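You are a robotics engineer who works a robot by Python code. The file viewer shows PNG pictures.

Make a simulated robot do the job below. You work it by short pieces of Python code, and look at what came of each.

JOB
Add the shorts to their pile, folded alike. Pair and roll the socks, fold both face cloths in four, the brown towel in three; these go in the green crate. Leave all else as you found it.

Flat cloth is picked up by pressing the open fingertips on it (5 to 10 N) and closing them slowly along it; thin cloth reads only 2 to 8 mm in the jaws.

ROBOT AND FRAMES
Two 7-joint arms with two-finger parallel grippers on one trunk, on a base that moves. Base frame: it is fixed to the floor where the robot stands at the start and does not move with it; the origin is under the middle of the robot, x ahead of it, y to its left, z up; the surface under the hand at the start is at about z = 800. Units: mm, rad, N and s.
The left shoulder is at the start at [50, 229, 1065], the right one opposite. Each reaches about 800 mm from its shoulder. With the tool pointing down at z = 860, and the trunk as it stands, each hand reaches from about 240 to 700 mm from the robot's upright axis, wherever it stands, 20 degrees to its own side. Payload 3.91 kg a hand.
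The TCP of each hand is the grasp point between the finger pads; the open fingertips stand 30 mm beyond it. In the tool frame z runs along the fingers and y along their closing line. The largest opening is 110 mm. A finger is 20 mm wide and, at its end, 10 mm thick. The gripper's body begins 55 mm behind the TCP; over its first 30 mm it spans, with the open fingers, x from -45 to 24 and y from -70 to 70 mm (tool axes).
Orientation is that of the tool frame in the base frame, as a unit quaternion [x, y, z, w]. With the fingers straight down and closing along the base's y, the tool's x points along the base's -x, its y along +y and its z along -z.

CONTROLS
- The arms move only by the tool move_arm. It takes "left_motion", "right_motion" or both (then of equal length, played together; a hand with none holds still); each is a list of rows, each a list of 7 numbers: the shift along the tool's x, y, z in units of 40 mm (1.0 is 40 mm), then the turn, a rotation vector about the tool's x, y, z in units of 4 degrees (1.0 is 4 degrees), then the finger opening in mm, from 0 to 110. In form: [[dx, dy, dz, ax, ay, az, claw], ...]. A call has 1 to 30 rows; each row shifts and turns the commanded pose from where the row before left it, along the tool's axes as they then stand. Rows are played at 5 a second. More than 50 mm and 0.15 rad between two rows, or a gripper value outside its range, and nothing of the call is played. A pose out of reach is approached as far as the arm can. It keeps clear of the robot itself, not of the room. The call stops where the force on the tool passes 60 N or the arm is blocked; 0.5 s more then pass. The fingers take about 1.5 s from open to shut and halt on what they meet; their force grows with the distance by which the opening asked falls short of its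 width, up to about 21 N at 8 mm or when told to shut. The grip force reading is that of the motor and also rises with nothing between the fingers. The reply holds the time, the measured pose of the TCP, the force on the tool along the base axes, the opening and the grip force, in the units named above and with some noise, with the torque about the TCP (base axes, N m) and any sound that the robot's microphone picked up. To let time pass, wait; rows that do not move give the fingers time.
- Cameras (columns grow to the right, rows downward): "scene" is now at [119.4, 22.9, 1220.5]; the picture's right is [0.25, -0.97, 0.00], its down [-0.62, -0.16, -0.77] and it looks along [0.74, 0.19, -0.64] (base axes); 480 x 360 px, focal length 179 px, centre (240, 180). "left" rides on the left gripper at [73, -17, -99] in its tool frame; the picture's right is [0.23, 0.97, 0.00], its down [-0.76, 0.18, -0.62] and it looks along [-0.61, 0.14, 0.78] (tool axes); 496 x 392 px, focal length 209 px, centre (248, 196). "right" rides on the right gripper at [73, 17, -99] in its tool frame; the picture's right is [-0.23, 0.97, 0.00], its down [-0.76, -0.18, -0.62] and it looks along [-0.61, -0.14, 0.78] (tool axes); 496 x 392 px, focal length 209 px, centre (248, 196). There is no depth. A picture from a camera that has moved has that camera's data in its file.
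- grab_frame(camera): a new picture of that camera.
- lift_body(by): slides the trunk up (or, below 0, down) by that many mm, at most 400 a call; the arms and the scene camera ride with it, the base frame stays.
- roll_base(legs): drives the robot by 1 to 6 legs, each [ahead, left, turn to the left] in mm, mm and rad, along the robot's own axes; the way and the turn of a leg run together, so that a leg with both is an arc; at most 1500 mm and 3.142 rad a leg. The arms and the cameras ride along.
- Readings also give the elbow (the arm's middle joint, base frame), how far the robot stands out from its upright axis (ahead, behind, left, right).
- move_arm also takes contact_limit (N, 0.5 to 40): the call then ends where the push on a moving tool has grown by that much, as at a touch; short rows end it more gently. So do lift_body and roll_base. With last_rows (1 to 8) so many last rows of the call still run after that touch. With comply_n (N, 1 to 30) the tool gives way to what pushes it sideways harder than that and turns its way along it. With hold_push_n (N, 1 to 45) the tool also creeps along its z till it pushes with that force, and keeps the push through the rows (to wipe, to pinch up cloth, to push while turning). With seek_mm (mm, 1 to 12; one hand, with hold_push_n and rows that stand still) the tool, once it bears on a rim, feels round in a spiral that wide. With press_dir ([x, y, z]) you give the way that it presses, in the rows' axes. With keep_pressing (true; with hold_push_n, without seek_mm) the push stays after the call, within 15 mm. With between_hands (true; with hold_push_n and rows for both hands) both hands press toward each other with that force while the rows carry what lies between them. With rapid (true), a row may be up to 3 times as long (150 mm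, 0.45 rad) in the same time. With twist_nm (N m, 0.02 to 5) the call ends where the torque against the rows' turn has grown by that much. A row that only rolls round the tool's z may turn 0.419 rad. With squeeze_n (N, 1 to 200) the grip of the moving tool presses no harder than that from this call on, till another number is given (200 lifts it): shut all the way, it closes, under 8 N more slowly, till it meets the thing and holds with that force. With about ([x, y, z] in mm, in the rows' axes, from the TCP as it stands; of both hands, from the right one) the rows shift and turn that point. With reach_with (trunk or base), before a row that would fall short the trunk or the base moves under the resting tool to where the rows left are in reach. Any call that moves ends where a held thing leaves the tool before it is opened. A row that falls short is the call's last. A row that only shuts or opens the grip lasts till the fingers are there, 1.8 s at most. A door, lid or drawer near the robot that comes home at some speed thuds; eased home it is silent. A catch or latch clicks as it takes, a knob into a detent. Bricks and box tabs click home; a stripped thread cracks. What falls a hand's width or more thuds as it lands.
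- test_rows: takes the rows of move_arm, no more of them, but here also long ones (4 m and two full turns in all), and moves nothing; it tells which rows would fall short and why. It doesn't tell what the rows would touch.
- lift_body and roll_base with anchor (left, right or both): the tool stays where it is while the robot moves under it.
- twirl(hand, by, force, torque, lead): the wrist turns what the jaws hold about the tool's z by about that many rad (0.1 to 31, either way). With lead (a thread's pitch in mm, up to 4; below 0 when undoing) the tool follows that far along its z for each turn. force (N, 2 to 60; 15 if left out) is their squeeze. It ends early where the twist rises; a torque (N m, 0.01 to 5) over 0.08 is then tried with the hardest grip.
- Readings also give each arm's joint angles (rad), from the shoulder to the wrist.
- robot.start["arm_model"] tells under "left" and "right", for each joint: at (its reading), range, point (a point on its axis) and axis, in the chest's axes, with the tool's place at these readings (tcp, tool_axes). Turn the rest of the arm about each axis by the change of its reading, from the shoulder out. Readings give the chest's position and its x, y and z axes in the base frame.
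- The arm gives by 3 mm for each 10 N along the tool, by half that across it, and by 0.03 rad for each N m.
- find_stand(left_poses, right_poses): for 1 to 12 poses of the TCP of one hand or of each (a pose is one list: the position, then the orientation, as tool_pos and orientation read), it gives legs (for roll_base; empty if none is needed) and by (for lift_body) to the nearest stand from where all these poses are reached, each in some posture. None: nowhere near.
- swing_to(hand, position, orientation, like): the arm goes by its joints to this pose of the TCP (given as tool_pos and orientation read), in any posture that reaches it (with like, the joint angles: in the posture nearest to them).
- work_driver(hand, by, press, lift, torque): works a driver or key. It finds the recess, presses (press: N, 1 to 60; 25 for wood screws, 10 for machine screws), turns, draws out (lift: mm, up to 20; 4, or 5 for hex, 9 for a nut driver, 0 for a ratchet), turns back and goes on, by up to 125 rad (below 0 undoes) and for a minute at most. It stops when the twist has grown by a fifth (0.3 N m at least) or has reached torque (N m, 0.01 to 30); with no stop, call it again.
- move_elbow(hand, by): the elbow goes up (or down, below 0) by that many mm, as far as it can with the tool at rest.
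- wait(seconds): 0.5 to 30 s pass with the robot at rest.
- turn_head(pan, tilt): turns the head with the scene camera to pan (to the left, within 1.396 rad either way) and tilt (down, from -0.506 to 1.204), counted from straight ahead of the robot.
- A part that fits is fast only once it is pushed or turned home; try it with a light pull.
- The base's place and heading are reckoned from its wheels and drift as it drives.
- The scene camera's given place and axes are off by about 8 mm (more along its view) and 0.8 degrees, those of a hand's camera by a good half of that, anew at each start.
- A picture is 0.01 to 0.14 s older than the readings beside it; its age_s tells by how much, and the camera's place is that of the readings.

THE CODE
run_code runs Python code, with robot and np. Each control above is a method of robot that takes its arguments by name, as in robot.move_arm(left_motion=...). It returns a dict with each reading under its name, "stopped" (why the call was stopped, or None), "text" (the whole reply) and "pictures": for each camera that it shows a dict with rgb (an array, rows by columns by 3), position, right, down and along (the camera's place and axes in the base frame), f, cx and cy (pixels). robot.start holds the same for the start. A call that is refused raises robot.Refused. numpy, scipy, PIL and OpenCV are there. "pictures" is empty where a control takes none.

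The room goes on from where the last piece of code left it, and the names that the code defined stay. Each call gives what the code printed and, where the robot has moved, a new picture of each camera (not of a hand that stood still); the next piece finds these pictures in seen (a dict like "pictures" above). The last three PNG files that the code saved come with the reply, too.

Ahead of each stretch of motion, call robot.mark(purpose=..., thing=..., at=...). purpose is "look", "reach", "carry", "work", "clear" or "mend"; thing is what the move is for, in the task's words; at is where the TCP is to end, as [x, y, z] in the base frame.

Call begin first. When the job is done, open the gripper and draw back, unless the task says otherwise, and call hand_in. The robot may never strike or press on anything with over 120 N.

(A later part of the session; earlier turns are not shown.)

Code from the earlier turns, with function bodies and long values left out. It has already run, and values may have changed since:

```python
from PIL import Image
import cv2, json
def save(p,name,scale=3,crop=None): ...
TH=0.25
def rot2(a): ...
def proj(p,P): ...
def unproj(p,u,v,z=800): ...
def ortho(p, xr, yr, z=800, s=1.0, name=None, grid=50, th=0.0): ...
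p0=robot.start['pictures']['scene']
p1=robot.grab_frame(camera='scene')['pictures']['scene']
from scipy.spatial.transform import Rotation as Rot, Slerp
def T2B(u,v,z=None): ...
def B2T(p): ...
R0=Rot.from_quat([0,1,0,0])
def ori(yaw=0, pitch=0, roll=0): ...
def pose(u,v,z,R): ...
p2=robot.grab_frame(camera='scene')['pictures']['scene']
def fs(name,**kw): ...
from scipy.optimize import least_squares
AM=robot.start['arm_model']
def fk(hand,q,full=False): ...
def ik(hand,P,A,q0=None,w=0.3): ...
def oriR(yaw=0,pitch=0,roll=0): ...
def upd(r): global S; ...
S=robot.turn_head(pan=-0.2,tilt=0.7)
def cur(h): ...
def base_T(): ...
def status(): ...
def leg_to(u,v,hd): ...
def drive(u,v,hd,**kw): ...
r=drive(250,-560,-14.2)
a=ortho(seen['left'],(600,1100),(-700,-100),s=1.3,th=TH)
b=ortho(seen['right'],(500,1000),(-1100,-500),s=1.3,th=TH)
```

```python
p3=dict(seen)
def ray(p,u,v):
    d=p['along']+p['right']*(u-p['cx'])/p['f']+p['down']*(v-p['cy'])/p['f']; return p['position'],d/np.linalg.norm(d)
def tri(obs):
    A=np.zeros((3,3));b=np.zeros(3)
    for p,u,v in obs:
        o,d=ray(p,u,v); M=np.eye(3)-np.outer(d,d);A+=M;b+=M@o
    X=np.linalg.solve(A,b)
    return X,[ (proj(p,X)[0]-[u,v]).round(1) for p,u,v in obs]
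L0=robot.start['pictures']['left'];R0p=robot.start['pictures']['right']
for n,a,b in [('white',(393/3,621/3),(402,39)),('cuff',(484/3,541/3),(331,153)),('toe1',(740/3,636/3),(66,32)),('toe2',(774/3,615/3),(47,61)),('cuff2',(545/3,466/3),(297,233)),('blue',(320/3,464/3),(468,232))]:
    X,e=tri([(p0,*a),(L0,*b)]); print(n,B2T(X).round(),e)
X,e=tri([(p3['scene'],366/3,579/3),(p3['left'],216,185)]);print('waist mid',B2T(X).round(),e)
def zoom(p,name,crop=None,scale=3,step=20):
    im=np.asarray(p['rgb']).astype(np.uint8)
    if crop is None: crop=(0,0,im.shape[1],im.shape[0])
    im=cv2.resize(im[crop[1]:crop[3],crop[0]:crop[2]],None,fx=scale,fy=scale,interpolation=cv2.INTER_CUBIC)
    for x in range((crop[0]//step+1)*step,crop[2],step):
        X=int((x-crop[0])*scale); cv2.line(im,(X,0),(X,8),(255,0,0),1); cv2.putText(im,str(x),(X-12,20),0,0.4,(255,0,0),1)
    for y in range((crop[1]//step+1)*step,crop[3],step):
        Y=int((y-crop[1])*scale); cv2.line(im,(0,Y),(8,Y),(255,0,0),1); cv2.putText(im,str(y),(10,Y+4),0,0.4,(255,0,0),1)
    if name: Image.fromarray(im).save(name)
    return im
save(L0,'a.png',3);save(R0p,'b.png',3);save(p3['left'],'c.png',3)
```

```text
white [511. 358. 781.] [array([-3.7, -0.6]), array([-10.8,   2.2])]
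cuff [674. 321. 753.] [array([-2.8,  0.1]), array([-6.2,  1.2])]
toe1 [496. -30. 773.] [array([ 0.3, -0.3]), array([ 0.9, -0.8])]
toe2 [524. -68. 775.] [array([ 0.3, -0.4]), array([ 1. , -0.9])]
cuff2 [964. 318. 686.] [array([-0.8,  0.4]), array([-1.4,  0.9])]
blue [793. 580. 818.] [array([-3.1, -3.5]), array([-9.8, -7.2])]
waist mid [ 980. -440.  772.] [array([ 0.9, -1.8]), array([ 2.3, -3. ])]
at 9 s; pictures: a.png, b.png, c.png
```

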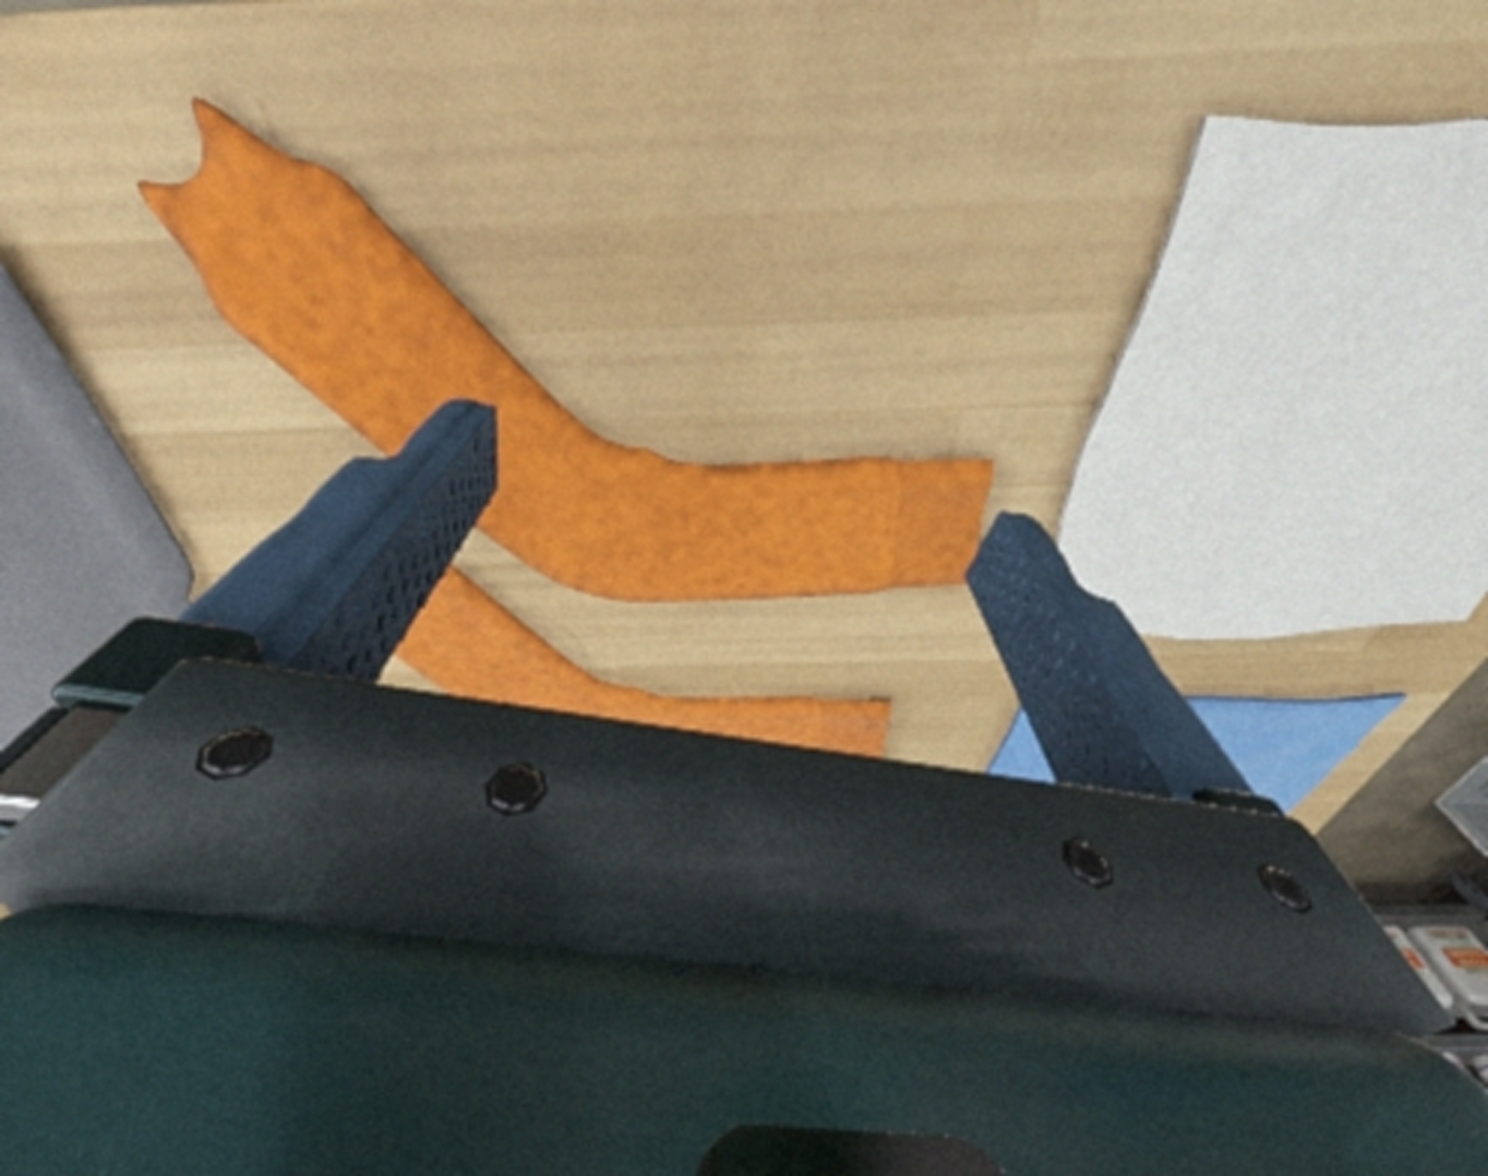

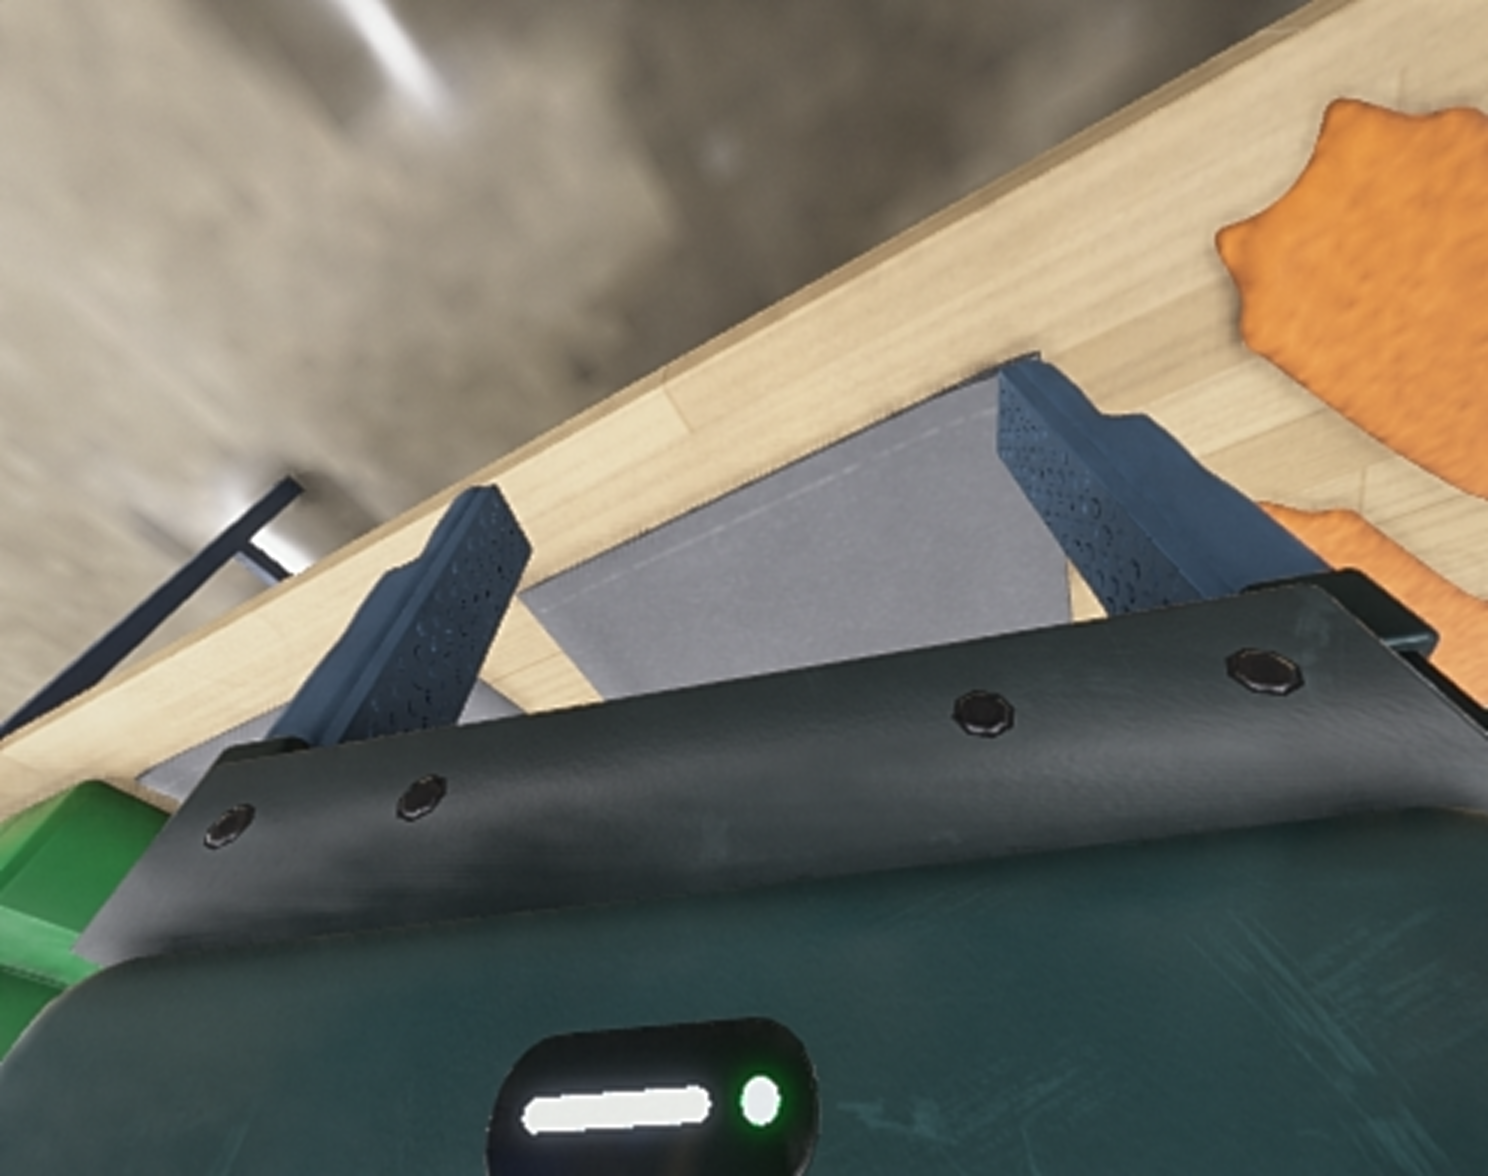

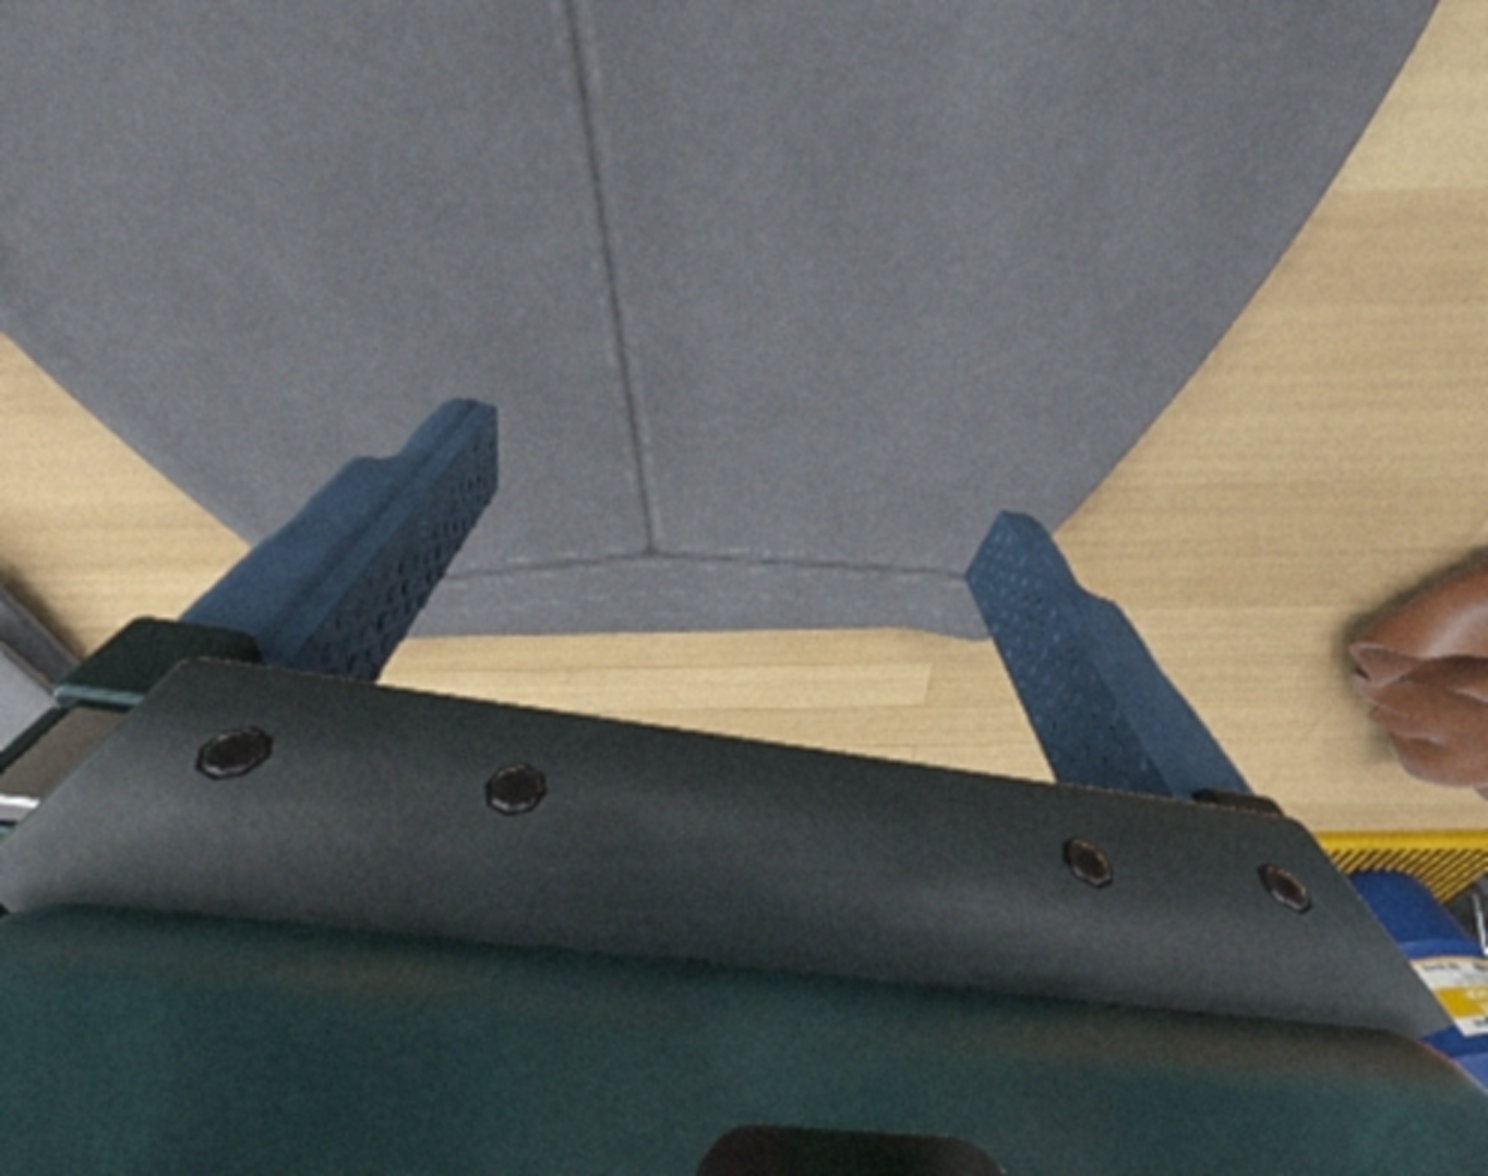

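```python
st=robot.start
views={'p0':('scene',p0,0),'p1':('scene',p1,0),'p2':('scene',p2,0),'L0':('left',L0,0),'R0':('right',R0p,0),'p3':('scene',p3['scene'],1),'L3':('left',p3['left'],1)}
obs={'p0':dict(wnr=(393,621),wfl=(293,489),wfr=(474,487),cn=(484,541),cf=(498,505),t1=(740,636),t2=(774,615),c2=(545,466),bnl=(320,464),hlo=(840,609),hli=(1100,610),hri=(1166,610),hro=(1428,608),cr=(1053,508),wl=(863,404),t3=(753,533),t4=(785,524)),
'p1':dict(t1=(385,798),t2=(421,750),t3=(372,670),t4=(405,640),hlo=(494,702),hli=(710,592),hri=(752,568),hro=(876,502),wl=(459,485)),
'p2':dict(wnr=(205,372),wfr=(229,183),cn=(271,253),cf=(274,203),t1=(617,309),t2=(654,282),t3=(614,187),t4=(646,168),c2=(311,137),hlo=(724,259),hli=(988,211),hri=(1054,199),hro=(1289,152),cr=(953,97)),
'L0':dict(wnr=(1205,116),wfl=(1467,620),cn=(993,460),t1=(195,97),t2=(139,183),c2=(891,700),bnl=(1406,694)),
'R0':dict(t1=(1335,100),t2=(1216,238),hlo=(1039,351),hli=(518,596),hro=(135,777)),
'p3':dict(hli=(287,1055),hri=(421,988),hro=(808,789),cr=(366,751),wm=(366,579),wl=(166,586)),
'L3':dict(wm=(650,552))}
def tp(state,h,loc): return np.array(state[h+'_tool_pos'])+Rot.from_quat(state[h+'_orientation']).apply(loc)
S3=S
known=[('L0',tp(st,'left',[10,-55,30]),(496,407)),('L0',tp(st,'left',[-10,-55,30]),(497,484)),('L0',tp(st,'left',[10,55,30]),(1003,512)),('L0',tp(st,'left',[-10,55,30]),(967,577)),
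('R0',tp(st,'right',[10,-55,30]),(495,486)),('R0',tp(st,'right',[-10,-55,30]),(532,550)),('R0',tp(st,'right',[10,55,30]),(1000,372)),('R0',tp(st,'right',[-10,55,30]),(998,455))]
for v,state,l,r_ in [('p0',st,[(474,453),(592,472)],[(927,550),(1091,574)]),('p3',S3,[(97,563),(281,545)],[(673,528),(810,513)]),('p2',st,[(176,98),(354,99)],[(802,144),(978,144)]),('p1',st,None,[(530,615),(670,577)])]:
    for h,o in (('left',l),('right',r_)):
        if o:
            known.append((v,tp(state,h,[5,60,30]),o[0]));known.append((v,tp(state,h,[5,-60,30]),o[1]))
for v,X,o in known: print(v,(proj(views[v][1],X)[0]-np.array(o)/3).round(1),end='; ')
names=sorted({k for o in obs.values() for k in o})
def corr(p,c):
    M=np.stack([p['right'],p['down'],p['along']],1); q=dict(p)
    q['position']=p['position']+M@c[:3]; M2=M@Rot.from_rotvec(np.radians(c[3:6])).as_matrix()
    q['right'],q['down'],q['along']=M2.T; q['f']=p['f']*(1+c[6]); q['k1']=c[7]; return q
def projd(p,X):
    uv,z=proj(p,X); c=np.array([p['cx'],p['cy']]); n=(uv-c)/p['f']
    return c+p['f']*n*(1+p.get('k1',0)*(n**2).sum(-1,keepdims=True))
def unpack(x): return {'scene':x[0:8],'left':x[8:16],'right':x[16:24]},x[24],x[25:28],x[28:].reshape(-1,2)
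def res(x,sf,sk):
    C,z,od,P=unpack(x); out=[]
    V={k:corr(p,C[c]) for k,(c,p,g) in views.items()}
    for k,o in obs.items():
        for n,uv in o.items():
            xy=P[names.index(n)]
            if views[k][2]: xy=rot2(np.radians(od[2]))@(xy-[400,-490])+[400,-490]+od[:2]
            out+=list((projd(V[k],np.r_[xy,z])-np.array(uv)/3)/0.6)
    for k,X,uv in known: out+=list((projd(V[k],X)-np.array(uv)/3)/1.5)
    for c,s in (('scene',1),('left',.6),('right',.6)): out+=list(C[c]/np.array([8*s,8*s,12*s,.8*s,.8*s,.8*s,sf,sk]))
    out+=list(od/[10,10,.5]); return np.array(out)
P0=[]
for n in names:
    k=[k for k in obs if n in obs[k]][0]; P0.append(unproj(views[k][1],*(np.array(obs[k][n])/3))[:2])
x0=np.r_[np.zeros(24),800,0,0,0,np.ravel(P0)]
for sf,sk in ((1e-5,1e-5),(.03,.03)):
    s=least_squares(res,x0,args=(sf,sk),loss='soft_l1'); C,z,od,P=unpack(s.x)
    print('\ncost',s.cost,'z',z,'od',od.round(2)); 
    for c in C: print(c,C[c].round(3))
    if sf<1e-4: fitA=s
print({n:B2T(P[i]).round() for i,n in enumerate(names)})
```

```text
L0 [ 2.5 -1.1]; L0 [2.4 0.1]; L0 [-8.6 -2.6]; L0 [-8.3 -2.5]; R0 [4.9 9.3]; R0 [4.3 9.6]; R0 [-5.  13.6]; R0 [-4.5 12.6]; p0 [-4.7 -5.2]; p0 [-5.8 -6.2]; p0 [-6.8 -5.7]; p0 [-8.7 -5.9]; p3 [-5.5 -4.8]; p3 [-5.7 -5.7]; p3 [-4.3 -4.4]; p3 [-5.4 -5. ]; p2 [-10.5  -7.1]; p2 [-9.  -7.4]; p2 [-7.5 -5.4]; p2 [-8.4 -5.7]; p1 [-3.1 -4.4]; p1 [-4.  -4.7]; 
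cost 45.44172032109825 z 797.9019134601571 od [ 7.21 -6.8   0.64]
scene [-11.676  -6.217   4.763   0.877  -0.241  -0.455   0.      0.   ]
left [ 0.306 -0.764  8.802  0.675 -0.894  0.032  0.    -0.   ]
right [-1.11   3.409  6.596 -1.369  0.377  0.718  0.    -0.   ]

cost 42.24305964180903 z 797.895109720833 od [ 6.02 -5.74  0.54]
scene [-1.1914e+01 -5.7780e+00 -1.9880e+00  9.1600e-01 -1.7400e-01 -4.2500e-01
  1.3000e-02  1.0000e-03]
left [ 0.676 -1.047  4.658  0.572 -0.957  0.007  0.035 -0.014]
right [-0.807  3.28   5.107 -1.385  0.25   0.702  0.013 -0.006]
{'bnl': array([822., 607.]), 'c2': array([820., 271.]), 'cf': array([721., 305.]), 'cn': array([648., 301.]), 'cr': array([ 723., -443.]), 'hli': array([ 536., -404.]), 'hlo': array([ 534., -122.]), 'hri': array([ 535., -476.]), 'hro': array([ 538., -759.]), 't1': array([495., -15.]), 't2': array([522., -53.]), 't3': array([662., -39.]), 't4': array([684., -78.]), 'wfl': array([758., 605.]), 'wfr': array([764., 353.]), 'wl': array([1036., -246.]), 'wm': array([ 959., -440.]), 'wnr': array([511., 350.])}
at 9 s; pictures: none, as the robot has not moved
```

```python
CAL,ZT,_,_=unpack(fitA.x); CAL={k:v.copy() for k,v in CAL.items()}; ZT=798.
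def cam(name,p=None): return corr(seen[name] if p is None else p,CAL[name])
def grab(name,n=4):
    ps=[robot.grab_frame(camera=name)['pictures'][name] for i in range(n)]
    p=dict(ps[-1]); p['rgb']=np.mean([np.asarray(q['rgb'],float) for q in ps],0).round().astype(np.uint8)
    return corr(p,CAL[name])
def UP(p,x,y,z=None,s=3): return B2T(unproj(p,x/s,y/s,ZT if z is None else z)).round(1)
pc=grab('scene')
ortho(pc,(400,1300),(-1300,0),z=ZT,s=1.1,name='o1.png',th=TH)
for n,uv in obs['p3'].items(): print(n,UP(pc,*uv))
print('wr',UP(pc,536,504))
ortho(corr(p0,CAL['scene']),(400,1300),(-900,700),z=ZT,s=0.95,name='o0.png',th=TH)
```

```text
hli [ 539.  -410.6  798. ]
hri [ 539.2 -481.   798. ]
hro [ 543.7 -763.8  798. ]
cr [ 727.9 -444.8  798. ]
wm [ 962.1 -437.2  798. ]
wl [1043.4 -235.   798. ]
wr [1030.4 -639.7  798. ]
at 9 s; pictures: o1.png, o0.png
```

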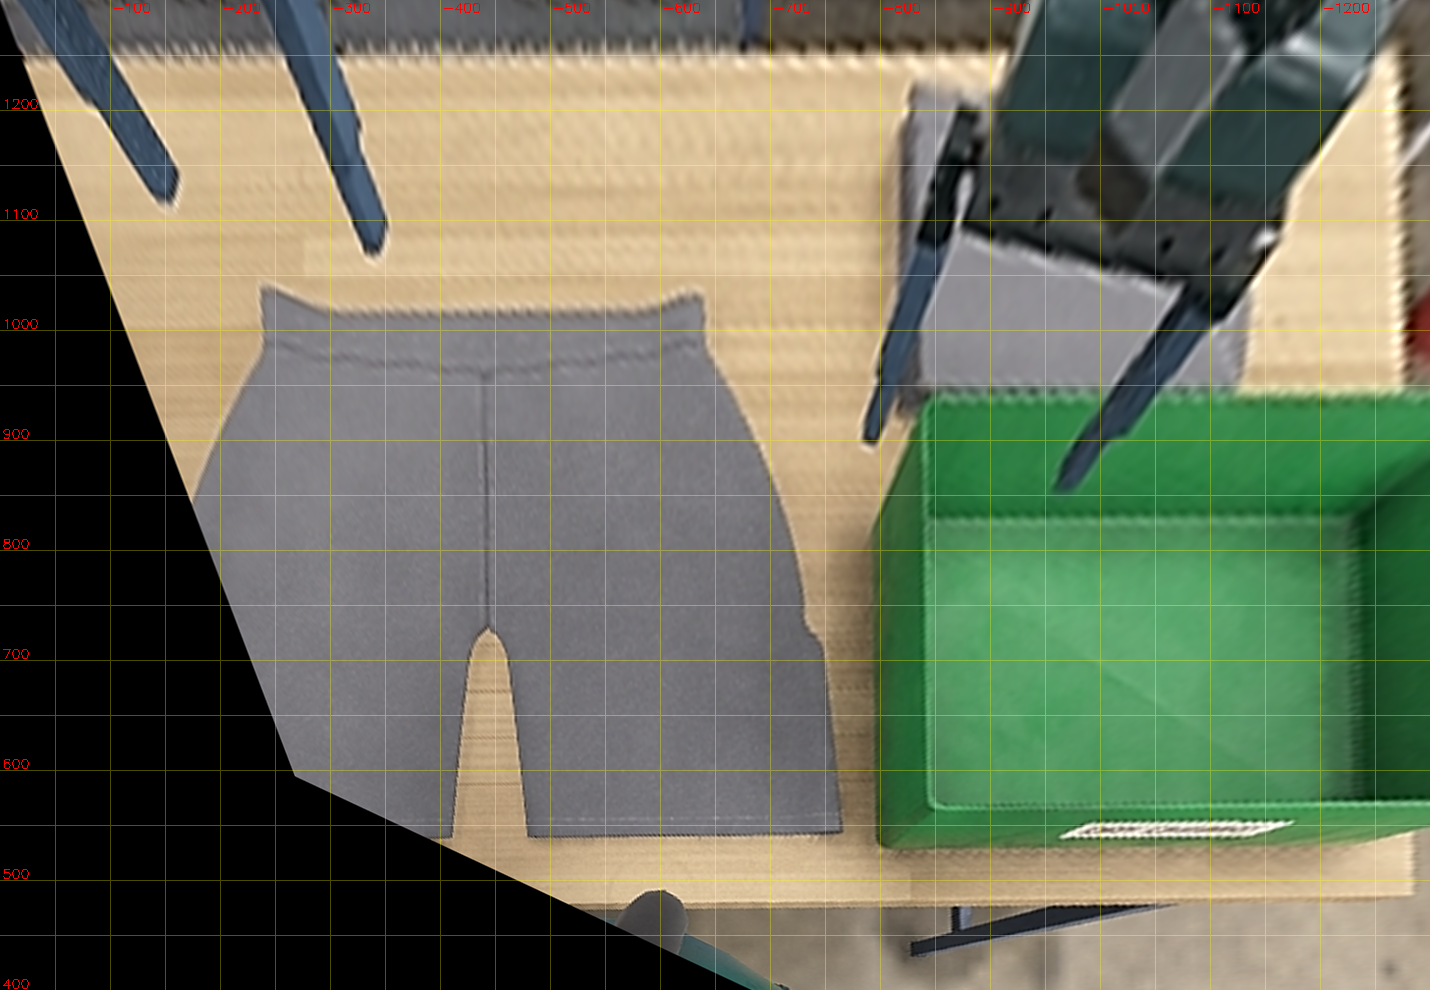

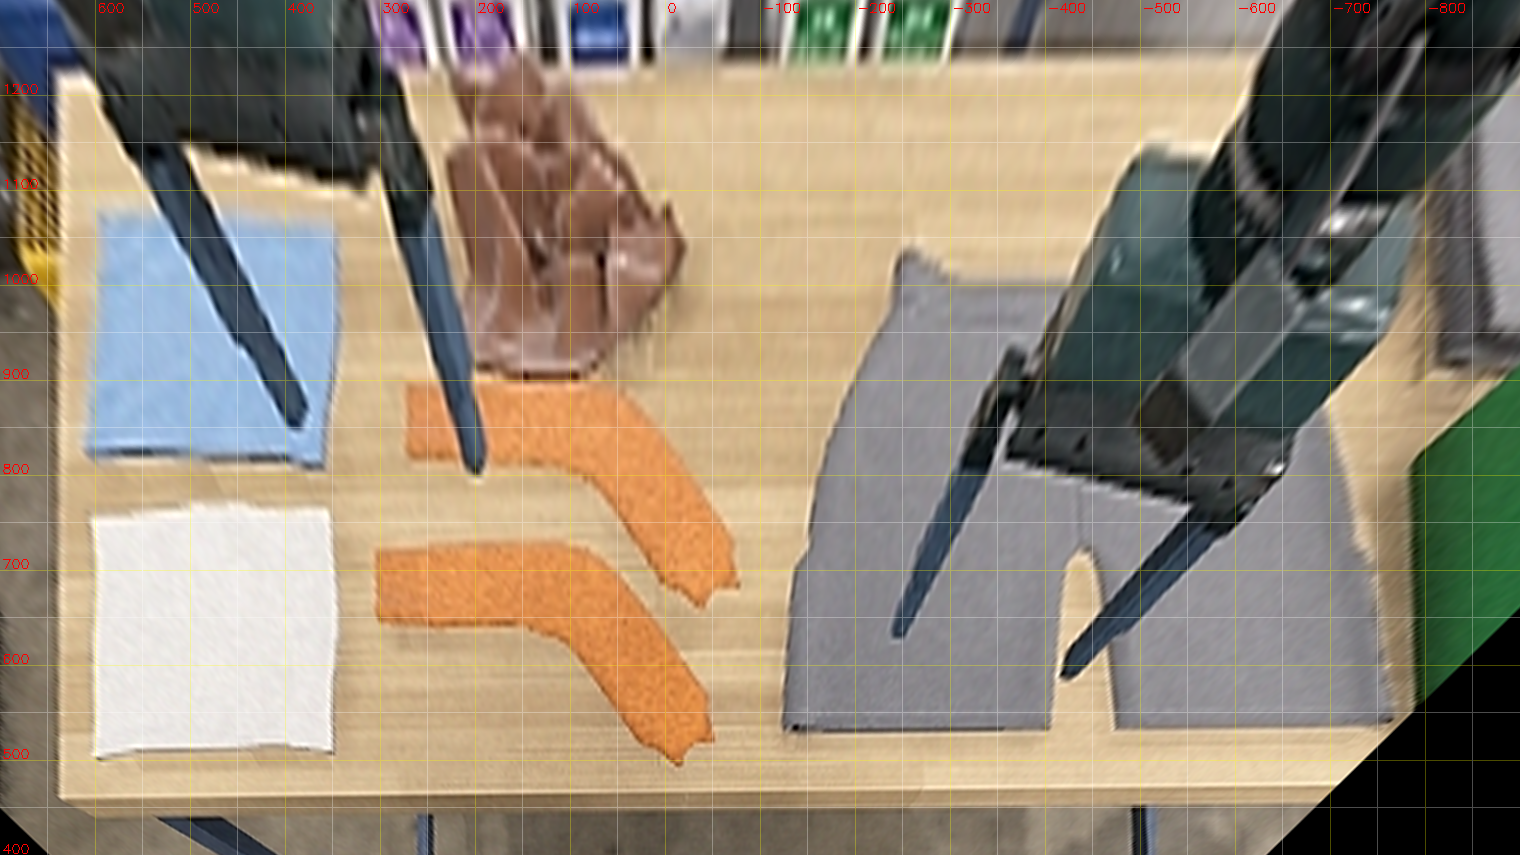

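```python
from scipy.interpolate import PchipInterpolator
OPEN={'left':110.,'right':110.}
def ori(yaw=0,pitch=0,roll=0):
    # table frame; yaw about the tool axis first, then lean: pitch>0 fingers point to +u, roll>0 fingers point to +v
    return Rot.from_euler('z',TH)*Rot.from_euler('y',-pitch,degrees=True)*Rot.from_euler('x',roll,degrees=True)*Rot.from_euler('z',yaw,degrees=True)*R0
def orh(yaw=0,pitch=0,roll=0):
    # lean in the hand's own yawed frame
    return Rot.from_euler('z',TH+np.radians(yaw))*Rot.from_euler('y',-pitch,degrees=True)*Rot.from_euler('x',roll,degrees=True)*R0
def W(u,v,z,R=None,o=None,tip=False,t=None): return dict(p=np.array([u,v,z],float),R=R,o=o,tip=tip,t=t)
TIP=np.array([0,0,30.])
def tipT(h):
    p,R=cur(h); return B2T(p+R.apply(TIP))
def curve(h,wps):
    p,R=cur(h); P=[p+R.apply(TIP)];Rs=[R];O=[OPEN[h]]
    for w in wps:
        R=w['R'] if w['R'] is not None else Rs[-1]
        q=T2B(*w['p']); P.append(q if w['tip'] else q+R.apply(TIP)); Rs.append(R); O.append(O[-1] if w['o'] is None else w['o'])
    P=np.array(P)
    d=[max(np.linalg.norm(P[i+1]-P[i]),250*(Rs[i].inv()*Rs[i+1]).magnitude(),1.0) for i in range(len(P)-1)]
    t=np.r_[0,np.cumsum(d)]/sum(d)
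    if all(w['t'] is not None for w in wps): t=np.r_[0,[w['t'] for w in wps]]
    fp=PchipInterpolator(t,P); fr=Slerp(t,Rot.concatenate(Rs))
    def f(s):
        s=np.clip(s,0,1); R=fr(s); return fp(s)-R.apply(TIP),R,np.interp(s,t,O)
    return f
def mkrows(f,n,ease):
    s=np.linspace(0,1,n+1)
    if ease: s=(1-ease)*s+ease*(0.5-0.5*np.cos(np.pi*s))
    P,R,O=f(s); rows=[]
    for i in range(n):
        d=R[i].inv().apply(P[i+1]-P[i])/40; a=np.degrees((R[i].inv()*R[i+1]).as_rotvec())/4
        rows.append([*map(float,d),*map(float,a),float(O[i+1])])
    return rows
def plan(left=None,right=None,step=42,rstep=0.135,ease=0.5,nmin=1):
    fs_={h:curve(h,w) for h,w in (('left',left),('right',right)) if w}
    for n in range(nmin,200):
        rows={h:mkrows(f,n,ease) for h,f in fs_.items()}
        a=np.concatenate([np.array(r) for r in rows.values()])
        if np.linalg.norm(a[:,:3],axis=1).max()*40<=step and np.radians(np.linalg.norm(a[:,3:6],axis=1).max()*4)<=rstep: return rows
def test(rows):
    n=len(next(iter(rows.values())))
    if n>30:
        print('long',n)
        return
    print(n,'rows:',robot.test_rows(**{h+'_motion':r for h,r in rows.items()})['text'])
def play(rows,quiet=False,**kw):
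    n=len(next(iter(rows.values()))); k=int(np.ceil(n/30)); m=int(np.ceil(n/k))
    for i in range(0,n,m):
        r=upd(robot.move_arm(**{h+'_motion':rw[i:i+m] for h,rw in rows.items()},**kw))
        for h,rw in rows.items(): OPEN[h]=rw[i:i+m][-1][6]
        extra=[l for l in r['text'].split('\n') if not any(l.startswith(x) for x in ('t:','left_','right_','trunk','robot x','stands','chest','head'))]
        if extra: print('>>',extra)
        if r['stopped']: break
    if not quiet: status()
    return r
def mark(purpose,thing,p): robot.mark(purpose=purpose,thing=thing,at=[float(x) for x in T2B(*p)])
rows=plan(right=[W(905,-925,1010,orh(-14,36))])
test(rows)
mark('look','the pile of shorts',(905,-925,1010))
r=play(rows)
pr=grab('right'); save(pr,'a.png',3)
ortho(pr,(850,1300),(-1200,-750),z=830,s=2.2,name='o1.png',th=TH)
```

```text
8 rows: every row is in reach
>> ["right joints allow a turn about the tool's z of: [5.585, -0.349]"]
t 11.1 stopped None base [ 264.  -571.8  -14. ] chest z 1064.7
  left [ 835.  -385.9  992. ] yaw,pitch,roll [-13.6  -0.1   0.3] open 110.0 grip 0.1 F [0.2 0.1 0. ] q [ 1.97  0.89 -1.79  1.45  1.8  -1.69  0.56]
  right [ 905.1 -926.  1010. ] yaw,pitch,roll [-11.5  34.9  -8.2] open 110.0 grip 0.0 F [ 0.3 -0.2 -0.2] q [ 1.75  0.4  -1.58  0.98 -1.82  1.2  -2.52]
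at 11 s; pictures: scene, right, a.png, o1.png
```

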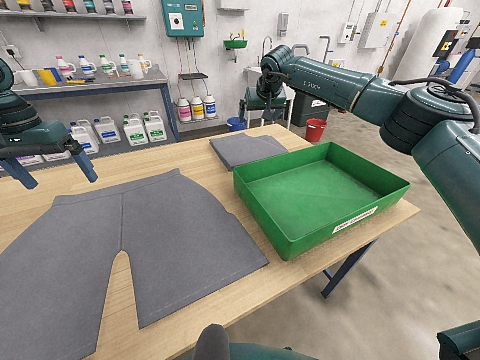

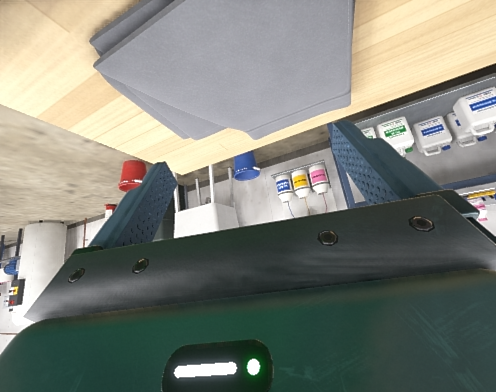

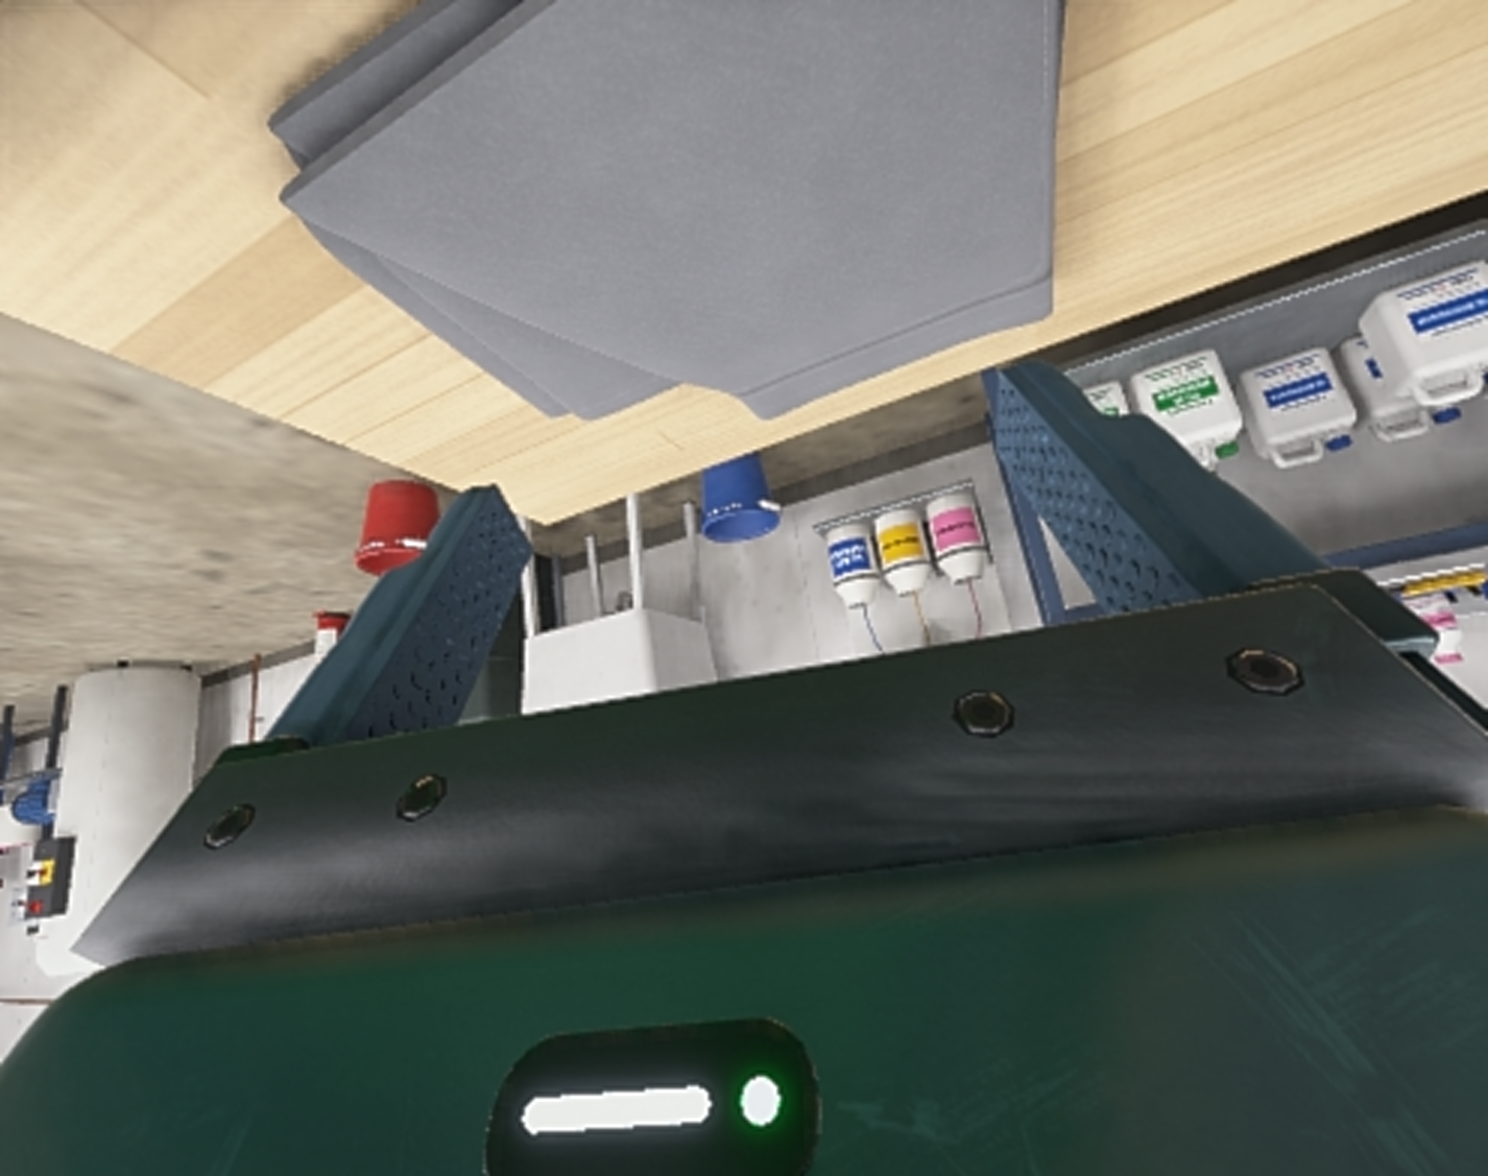

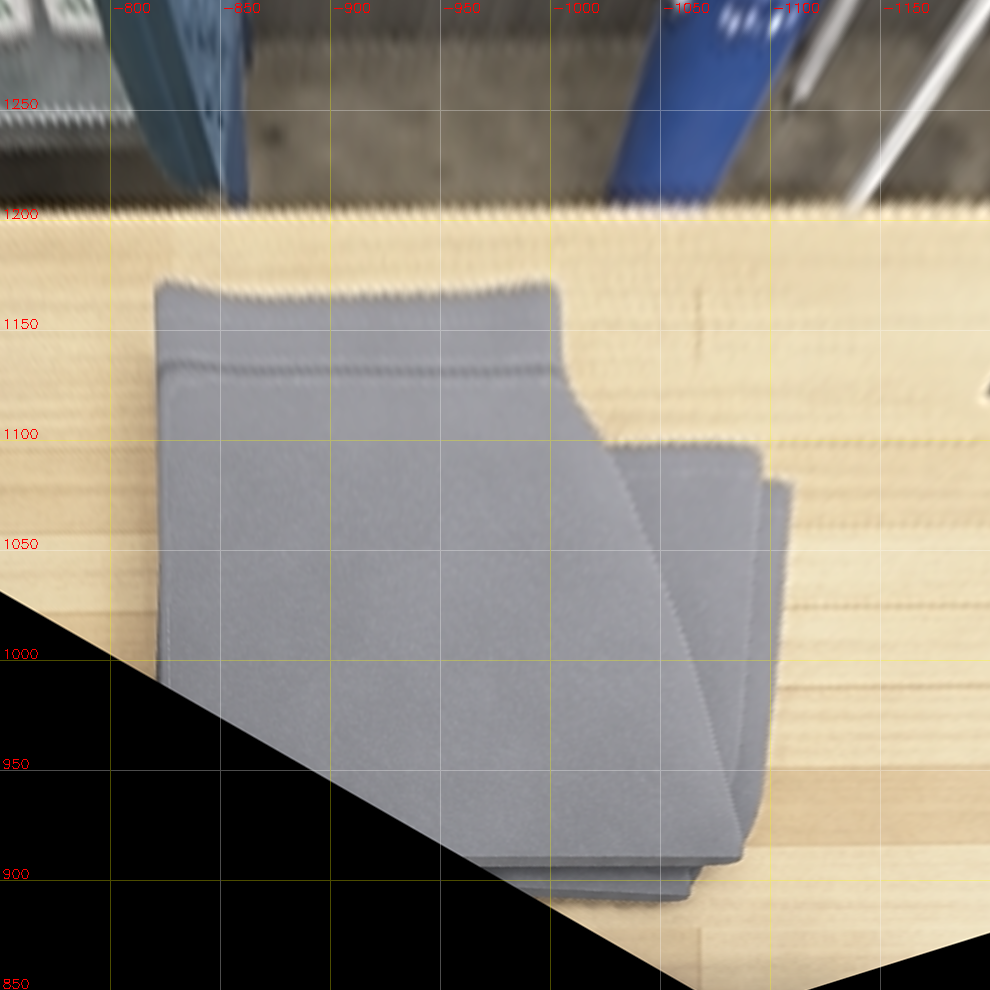

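```python
pc=grab('scene'); PILE_R=pr; PILE_S=pc
print('leg foot',B2T(unproj(pc,975/3,893/3,0)).round())
r3=corr(p3['right'],CAL['right'])
X,e=tri([(pc,703/3,503/3),(r3,285,204)]);print('crate far-left top',B2T(X).round(1),e)
for n,xy in dict(nl=(855,782),fl=(703,570),nr=(1203,595)).items(): print('bottom',n,UP(pc,*xy))
for z in (875,880,885,890): print(z,[UP(pc,*xy,z=z) for xy in ((875,725),(703,503),(1232,550),(995,426))])
def fs(name,**kw):
    r=robot.find_stand(**kw)
    if r['legs'] is None: return None
    x=np.array(S['robot x, y, heading'][:2]);h=S['robot x, y, heading'][2]
    for a,l,t in r['legs']:
        x=x+rot2(h)@np.array([a,l]);h+=t
    return (*B2T(x).round(),round(np.degrees(h-TH)),r['by'])
def probe(u,v,hd):
    f=lambda x,y: pose(*(np.array([u,v])+rot2(np.radians(hd))@np.array([x,y])),850,orh(hd))
    return fs('',left_poses=[f(620,229),f(350,229)],right_poses=[f(620,-229),f(350,-229)])
for hd in (0,-30,-45):
    for u in (300,340,380,420):
        print(hd,u,[probe(u,v,hd) for v in (-100,-300)])
for v in (-850,-950,-1050): print(v,probe(330,v,0))
save(pc,'s.png',4,crop=(180,110,340,200))
```

```text
leg foot [  518. -1239.     0.]
crate far-left top [ 812.  -792.6  894.9] [array([0., 0.]), array([0.1, 0. ])]
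bottom nl [ 532.5 -801.4  798. ]
bottom fl [ 814.6 -792.   798. ]
bottom nr [  543.2 -1279.2   798. ]
875 [array([ 534.5, -805.1,  875. ]), array([ 837.9, -803.6,  875. ]), array([  541.3, -1251.3,   875. ]), array([  836.4, -1242.7,   875. ])]
880 [array([ 532.4, -802.4,  880. ]), array([ 831.5, -800.8,  880. ]), array([  539.1, -1242.1,   880. ]), array([  830. , -1233.6,   880. ])]
885 [array([ 530.3, -799.6,  885. ]), array([ 825. , -798.1,  885. ]), array([  536.9, -1232.9,   885. ]), array([  823.5, -1224.5,   885. ])]
890 [array([ 528.1, -796.8,  890. ]), array([ 818.5, -795.3,  890. ]), array([  534.7, -1223.7,   890. ]), array([  817. , -1215.4,   890. ])]
0 300 [(np.float64(355.0), np.float64(-208.0), 1, 0.0), (np.float64(355.0), np.float64(-208.0), 1, 0.0)]
0 340 [(np.float64(355.0), np.float64(-208.0), 1, 0.0), (np.float64(355.0), np.float64(-208.0), 1, 0.0)]
0 380 [None, None]
0 420 [None, None]
-30 300 [(np.float64(264.0), np.float64(-263.0), -29, 0.0), (np.float64(282.0), np.float64(-499.0), -29, 0.0)]
-30 340 [(np.float64(319.0), np.float64(-354.0), -14, 0.0), (np.float64(282.0), np.float64(-499.0), -29, 0.0)]
-30 380 [None, None]
-30 420 [None, None]
-45 300 [(np.float64(246.0), np.float64(-335.0), -44, 100.0), (np.float64(191.0), np.float64(-554.0), -44, 0.0)]
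-45 340 [(np.float64(228.0), np.float64(-408.0), -29, 0.0), (np.float64(264.0), np.float64(-572.0), -44, 100.0)]
-45 380 [(np.float64(264.0), np.float64(-572.0), -29, 100.0), (np.float64(264.0), np.float64(-572.0), -44, 0.0)]
-45 420 [None, (np.float64(264.0), np.float64(-572.0), -44, 0.0)]
-850 (np.float64(355.0), np.float64(-826.0), 1, 0.0)
-950 (np.float64(355.0), np.float64(-826.0), 1, 0.0)
-1050 None
at 11 s; pictures: scene, s.png
```

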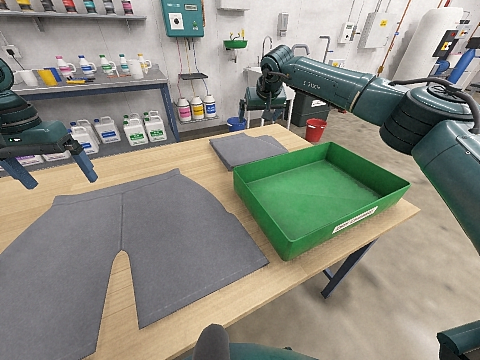

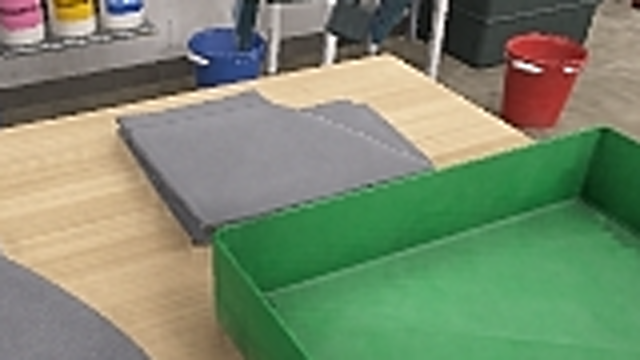

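```python
def emu(stand,left=None,right=None,lift=0):
    # test key poses as if the robot stood at stand=(u,v,heading)
    x,y,h=S['robot x, y, heading']; so=T2B(stand[0],stand[1]); dh=h-(np.radians(stand[2])+TH); Rz=Rot.from_euler('z',dh)
    out={}
    for hand,wps in (('left',left),('right',right)):
        if not wps: continue
        p,R=cur(hand); rows=[]
        for w in wps:
            Rw=w['R']; q=T2B(*w['p'])-(Rw.apply(TIP) if w['tip'] else 0)
            q=Rz.apply(q-np.r_[so,lift])+[x,y,0]; Rw=Rz*Rw
            rows.append([*map(float,R.inv().apply(q-p)/40),*map(float,np.degrees((R.inv()*Rw).as_rotvec())/4),40.]); p,R=q,Rw
        out[hand+'_motion']=rows
    try: return robot.test_rows(**out)['text']
    except Exception as e: return 'REFUSED '+str(e)
def ikT(hand,stand,w,q0=None,lift=0):
    Rw=w['R']; q=T2B(*w['p'])-(Rw.apply(TIP) if w['tip'] else 0)
    Rz=Rot.from_euler('z',-(np.radians(stand[2])+TH))
    return ik(hand,Rz.apply(q-np.r_[T2B(stand[0],stand[1]),1065+lift]),(Rz*Rw).as_matrix(),q0)
for stand in [(285,-60,-29),(285,-100,-29),(285,-140,-29),(300,-100,-22),(300,-140,-22),(320,-140,-14)]:
  for pit in (25,35):
    Lw=[W(1005,-268,860,ori(0,pit),tip=True),W(1005,-268,800,ori(0,pit),tip=True),W(1005,-305,890,ori(0,pit),tip=True)]
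    Rw=[W(560,-152,860,ori(0,0),tip=True),W(560,-152,800,ori(0,0),tip=True),W(560,-305,1020,ori(0,0),tip=True)]
    print(stand,pit,[round(ikT('left',stand,w)[1]) for w in Lw],[round(ikT('right',stand,w)[1]) for w in Rw],emu(stand,Lw,Rw))
```

```text
(285, -60, -29) 25 [0, 1, 16] [0, 0, 0] left hand would fall short: row 3 (row 3: the arm is stretched; short by 98.0 mm and 0.0 rad; no clear posture reaches the last pose from here; it does with the base 100.0 mm ahead and 0.0 to the left; it does with the tool turned by [-0.105, -0.489, -0.157] rad about the base axes; with reach_with the robot looks for a place from which the rows are in reach)
(285, -60, -29) 35 [0, 0, 0] [0, 0, 0] every row is in reach
(285, -100, -29) 25 [0, 0, 0] [0, 0, 0] every row is in reach
(285, -100, -29) 35 [0, 0, 0] [0, 0, 0] every row is in reach
(285, -140, -29) 25 [0, 0, 0] [0, 0, 0] every row is in reach
(285, -140, -29) 35 [0, 0, 0] [0, 0, 0] every row is in reach
(300, -100, -22) 25 [0, 0, 10] [0, 0, 0] left hand would fall short: row 3 (row 3: the arm is stretched; short by 49.0 mm and 0.0 rad; no clear posture reaches the last pose from here; it does with the base 100.0 mm ahead and 0.0 to the left; it does with the tool turned by [0.192, -0.489, 0.0] rad about the base axes; with reach_with the robot looks for a place from which the rows are in reach)
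(300, -100, -22) 35 [0, 0, 0] [0, 0, 0] every row is in reach
(300, -140, -22) 25 [0, 0, 0] [0, 0, 0] every row is in reach
(300, -140, -22) 35 [0, 0, 0] [0, 0, 0] every row is in reach
(320, -140, -14) 25 [0, 0, 3] [0, 0, 0] left hand would fall short: row 3 (row 3: the arm is stretched; short by 15.0 mm and 0.0 rad; no clear posture reaches the last pose from here; it does with the base 100.0 mm ahead and 0.0 to the left; it does with the tool turned by [0.122, -0.506, 0.0] rad about the base axes; with reach_with the robot looks for a place from which the rows are in reach)
right hand would fall short: row 1, 2 (row 1: the arm would meet the robot's body; short by 6.0 mm and 0.0 rad; another posture of the arm reaches the last pose; with reach_with the robot looks for a place from which the rows are in reach)
(320, -140, -14) 35 [0, 0, 0] [0, 0, 0] right hand would fall short: row 1, 2 (row 1: the arm would meet the robot's body; short by 6.0 mm and 0.0 rad; another posture of the arm reaches the last pose; with reach_with the robot looks for a place from which the rows are in reach)
at 11 s; pictures: scene
```

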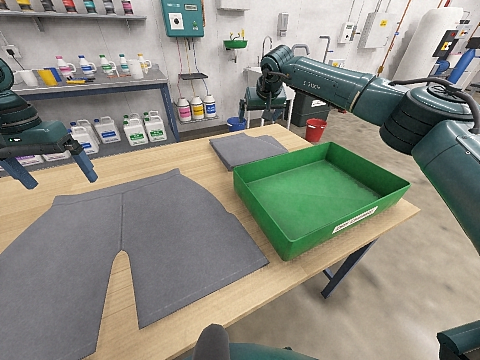

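```python
def relW(stand,w):
    b=base_T(); a=np.radians(b[2]-stand[2]); w=dict(w)
    w['p']=np.r_[rot2(a)@(w['p'][:2]-np.array(stand[:2]))+b[:2],w['p'][2]]
    if w['R'] is not None: w['R']=Rot.from_euler('z',a)*w['R']
    return w
st1=(283,-130,-29)
print(emu((283,-410,-29),[W(1005,-585,890,ori(0,25),tip=True),W(1005,-600,805,ori(0,25),tip=True)],[W(560,-585,1020,ori(0,0),tip=True),W(560,-720,810,ori(0,0),tip=True)]))
Lw=relW(st1,W(975,-268,915,ori(0,22),o=44,tip=True)); Rw=relW(st1,W(565,-165,915,ori(0,0),o=44,tip=True))
print(Lw['p'],Rw['p'])
rows=plan(left=[Lw],right=[W(720,-760,960,orh(-5,12),o=80,tip=True),Rw],step=46)
test(rows)
```

```text
every row is in reach
[ 968.21009185 -526.45652704  915.        ] [ 545.51789938 -532.80557639  915.        ]
15 rows: every row is in reach
at 11 s; pictures: scene
```

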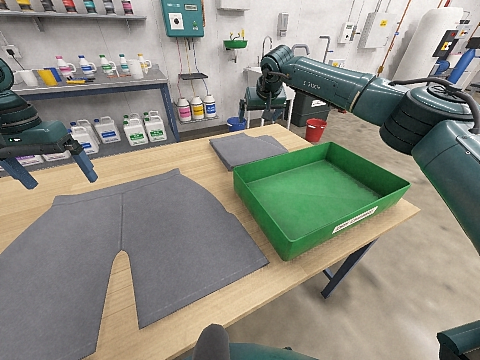

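```python
mark('reach','the shorts',(565,-165,945))
r=play(rows,quiet=True)
r=drive(*st1)
pc=grab('scene');pl=grab('left');pr=grab('right')
ortho(pc,(400,1300),(-1000,100),z=ZT,s=1.1,name='o1.png',th=TH)
a=ortho(pl,(800,1100),(-420,-120),z=ZT+3,s=2.5,th=TH)
b=ortho(pr,(430,730),(-320,-20),z=ZT+3,s=2.5,th=TH)
Image.fromarray(np.hstack([a,b])).save('o2.png')
```

```text
>> ["left joints allow a turn about the tool's z of: [4.014, -1.745]", "right joints allow a turn about the tool's z of: [5.236, -1.222]"]
t 19.0 stopped None base [ 280.5 -119.3  -29.4] chest z 1064.3
  left [ 961.4 -259.   942.8] yaw,pitch,roll [-0.1 22.  -0.4] open 43.6 grip 0.1 F [0.9 0.9 0.3] q [ 1.8   0.38 -1.85  1.    1.5  -1.35  1.14]
  right [ 562.3 -153.4  943.7] yaw,pitch,roll [-0.2  0.4 -0.2] open 43.3 grip 0.1 F [ 0.1 -0.1 -0.1] q [ 1.8  -0.09 -1.51  1.84 -1.35  1.56 -1.72]
at 19 s; pictures: scene, right, left, o1.png, o2.png
```

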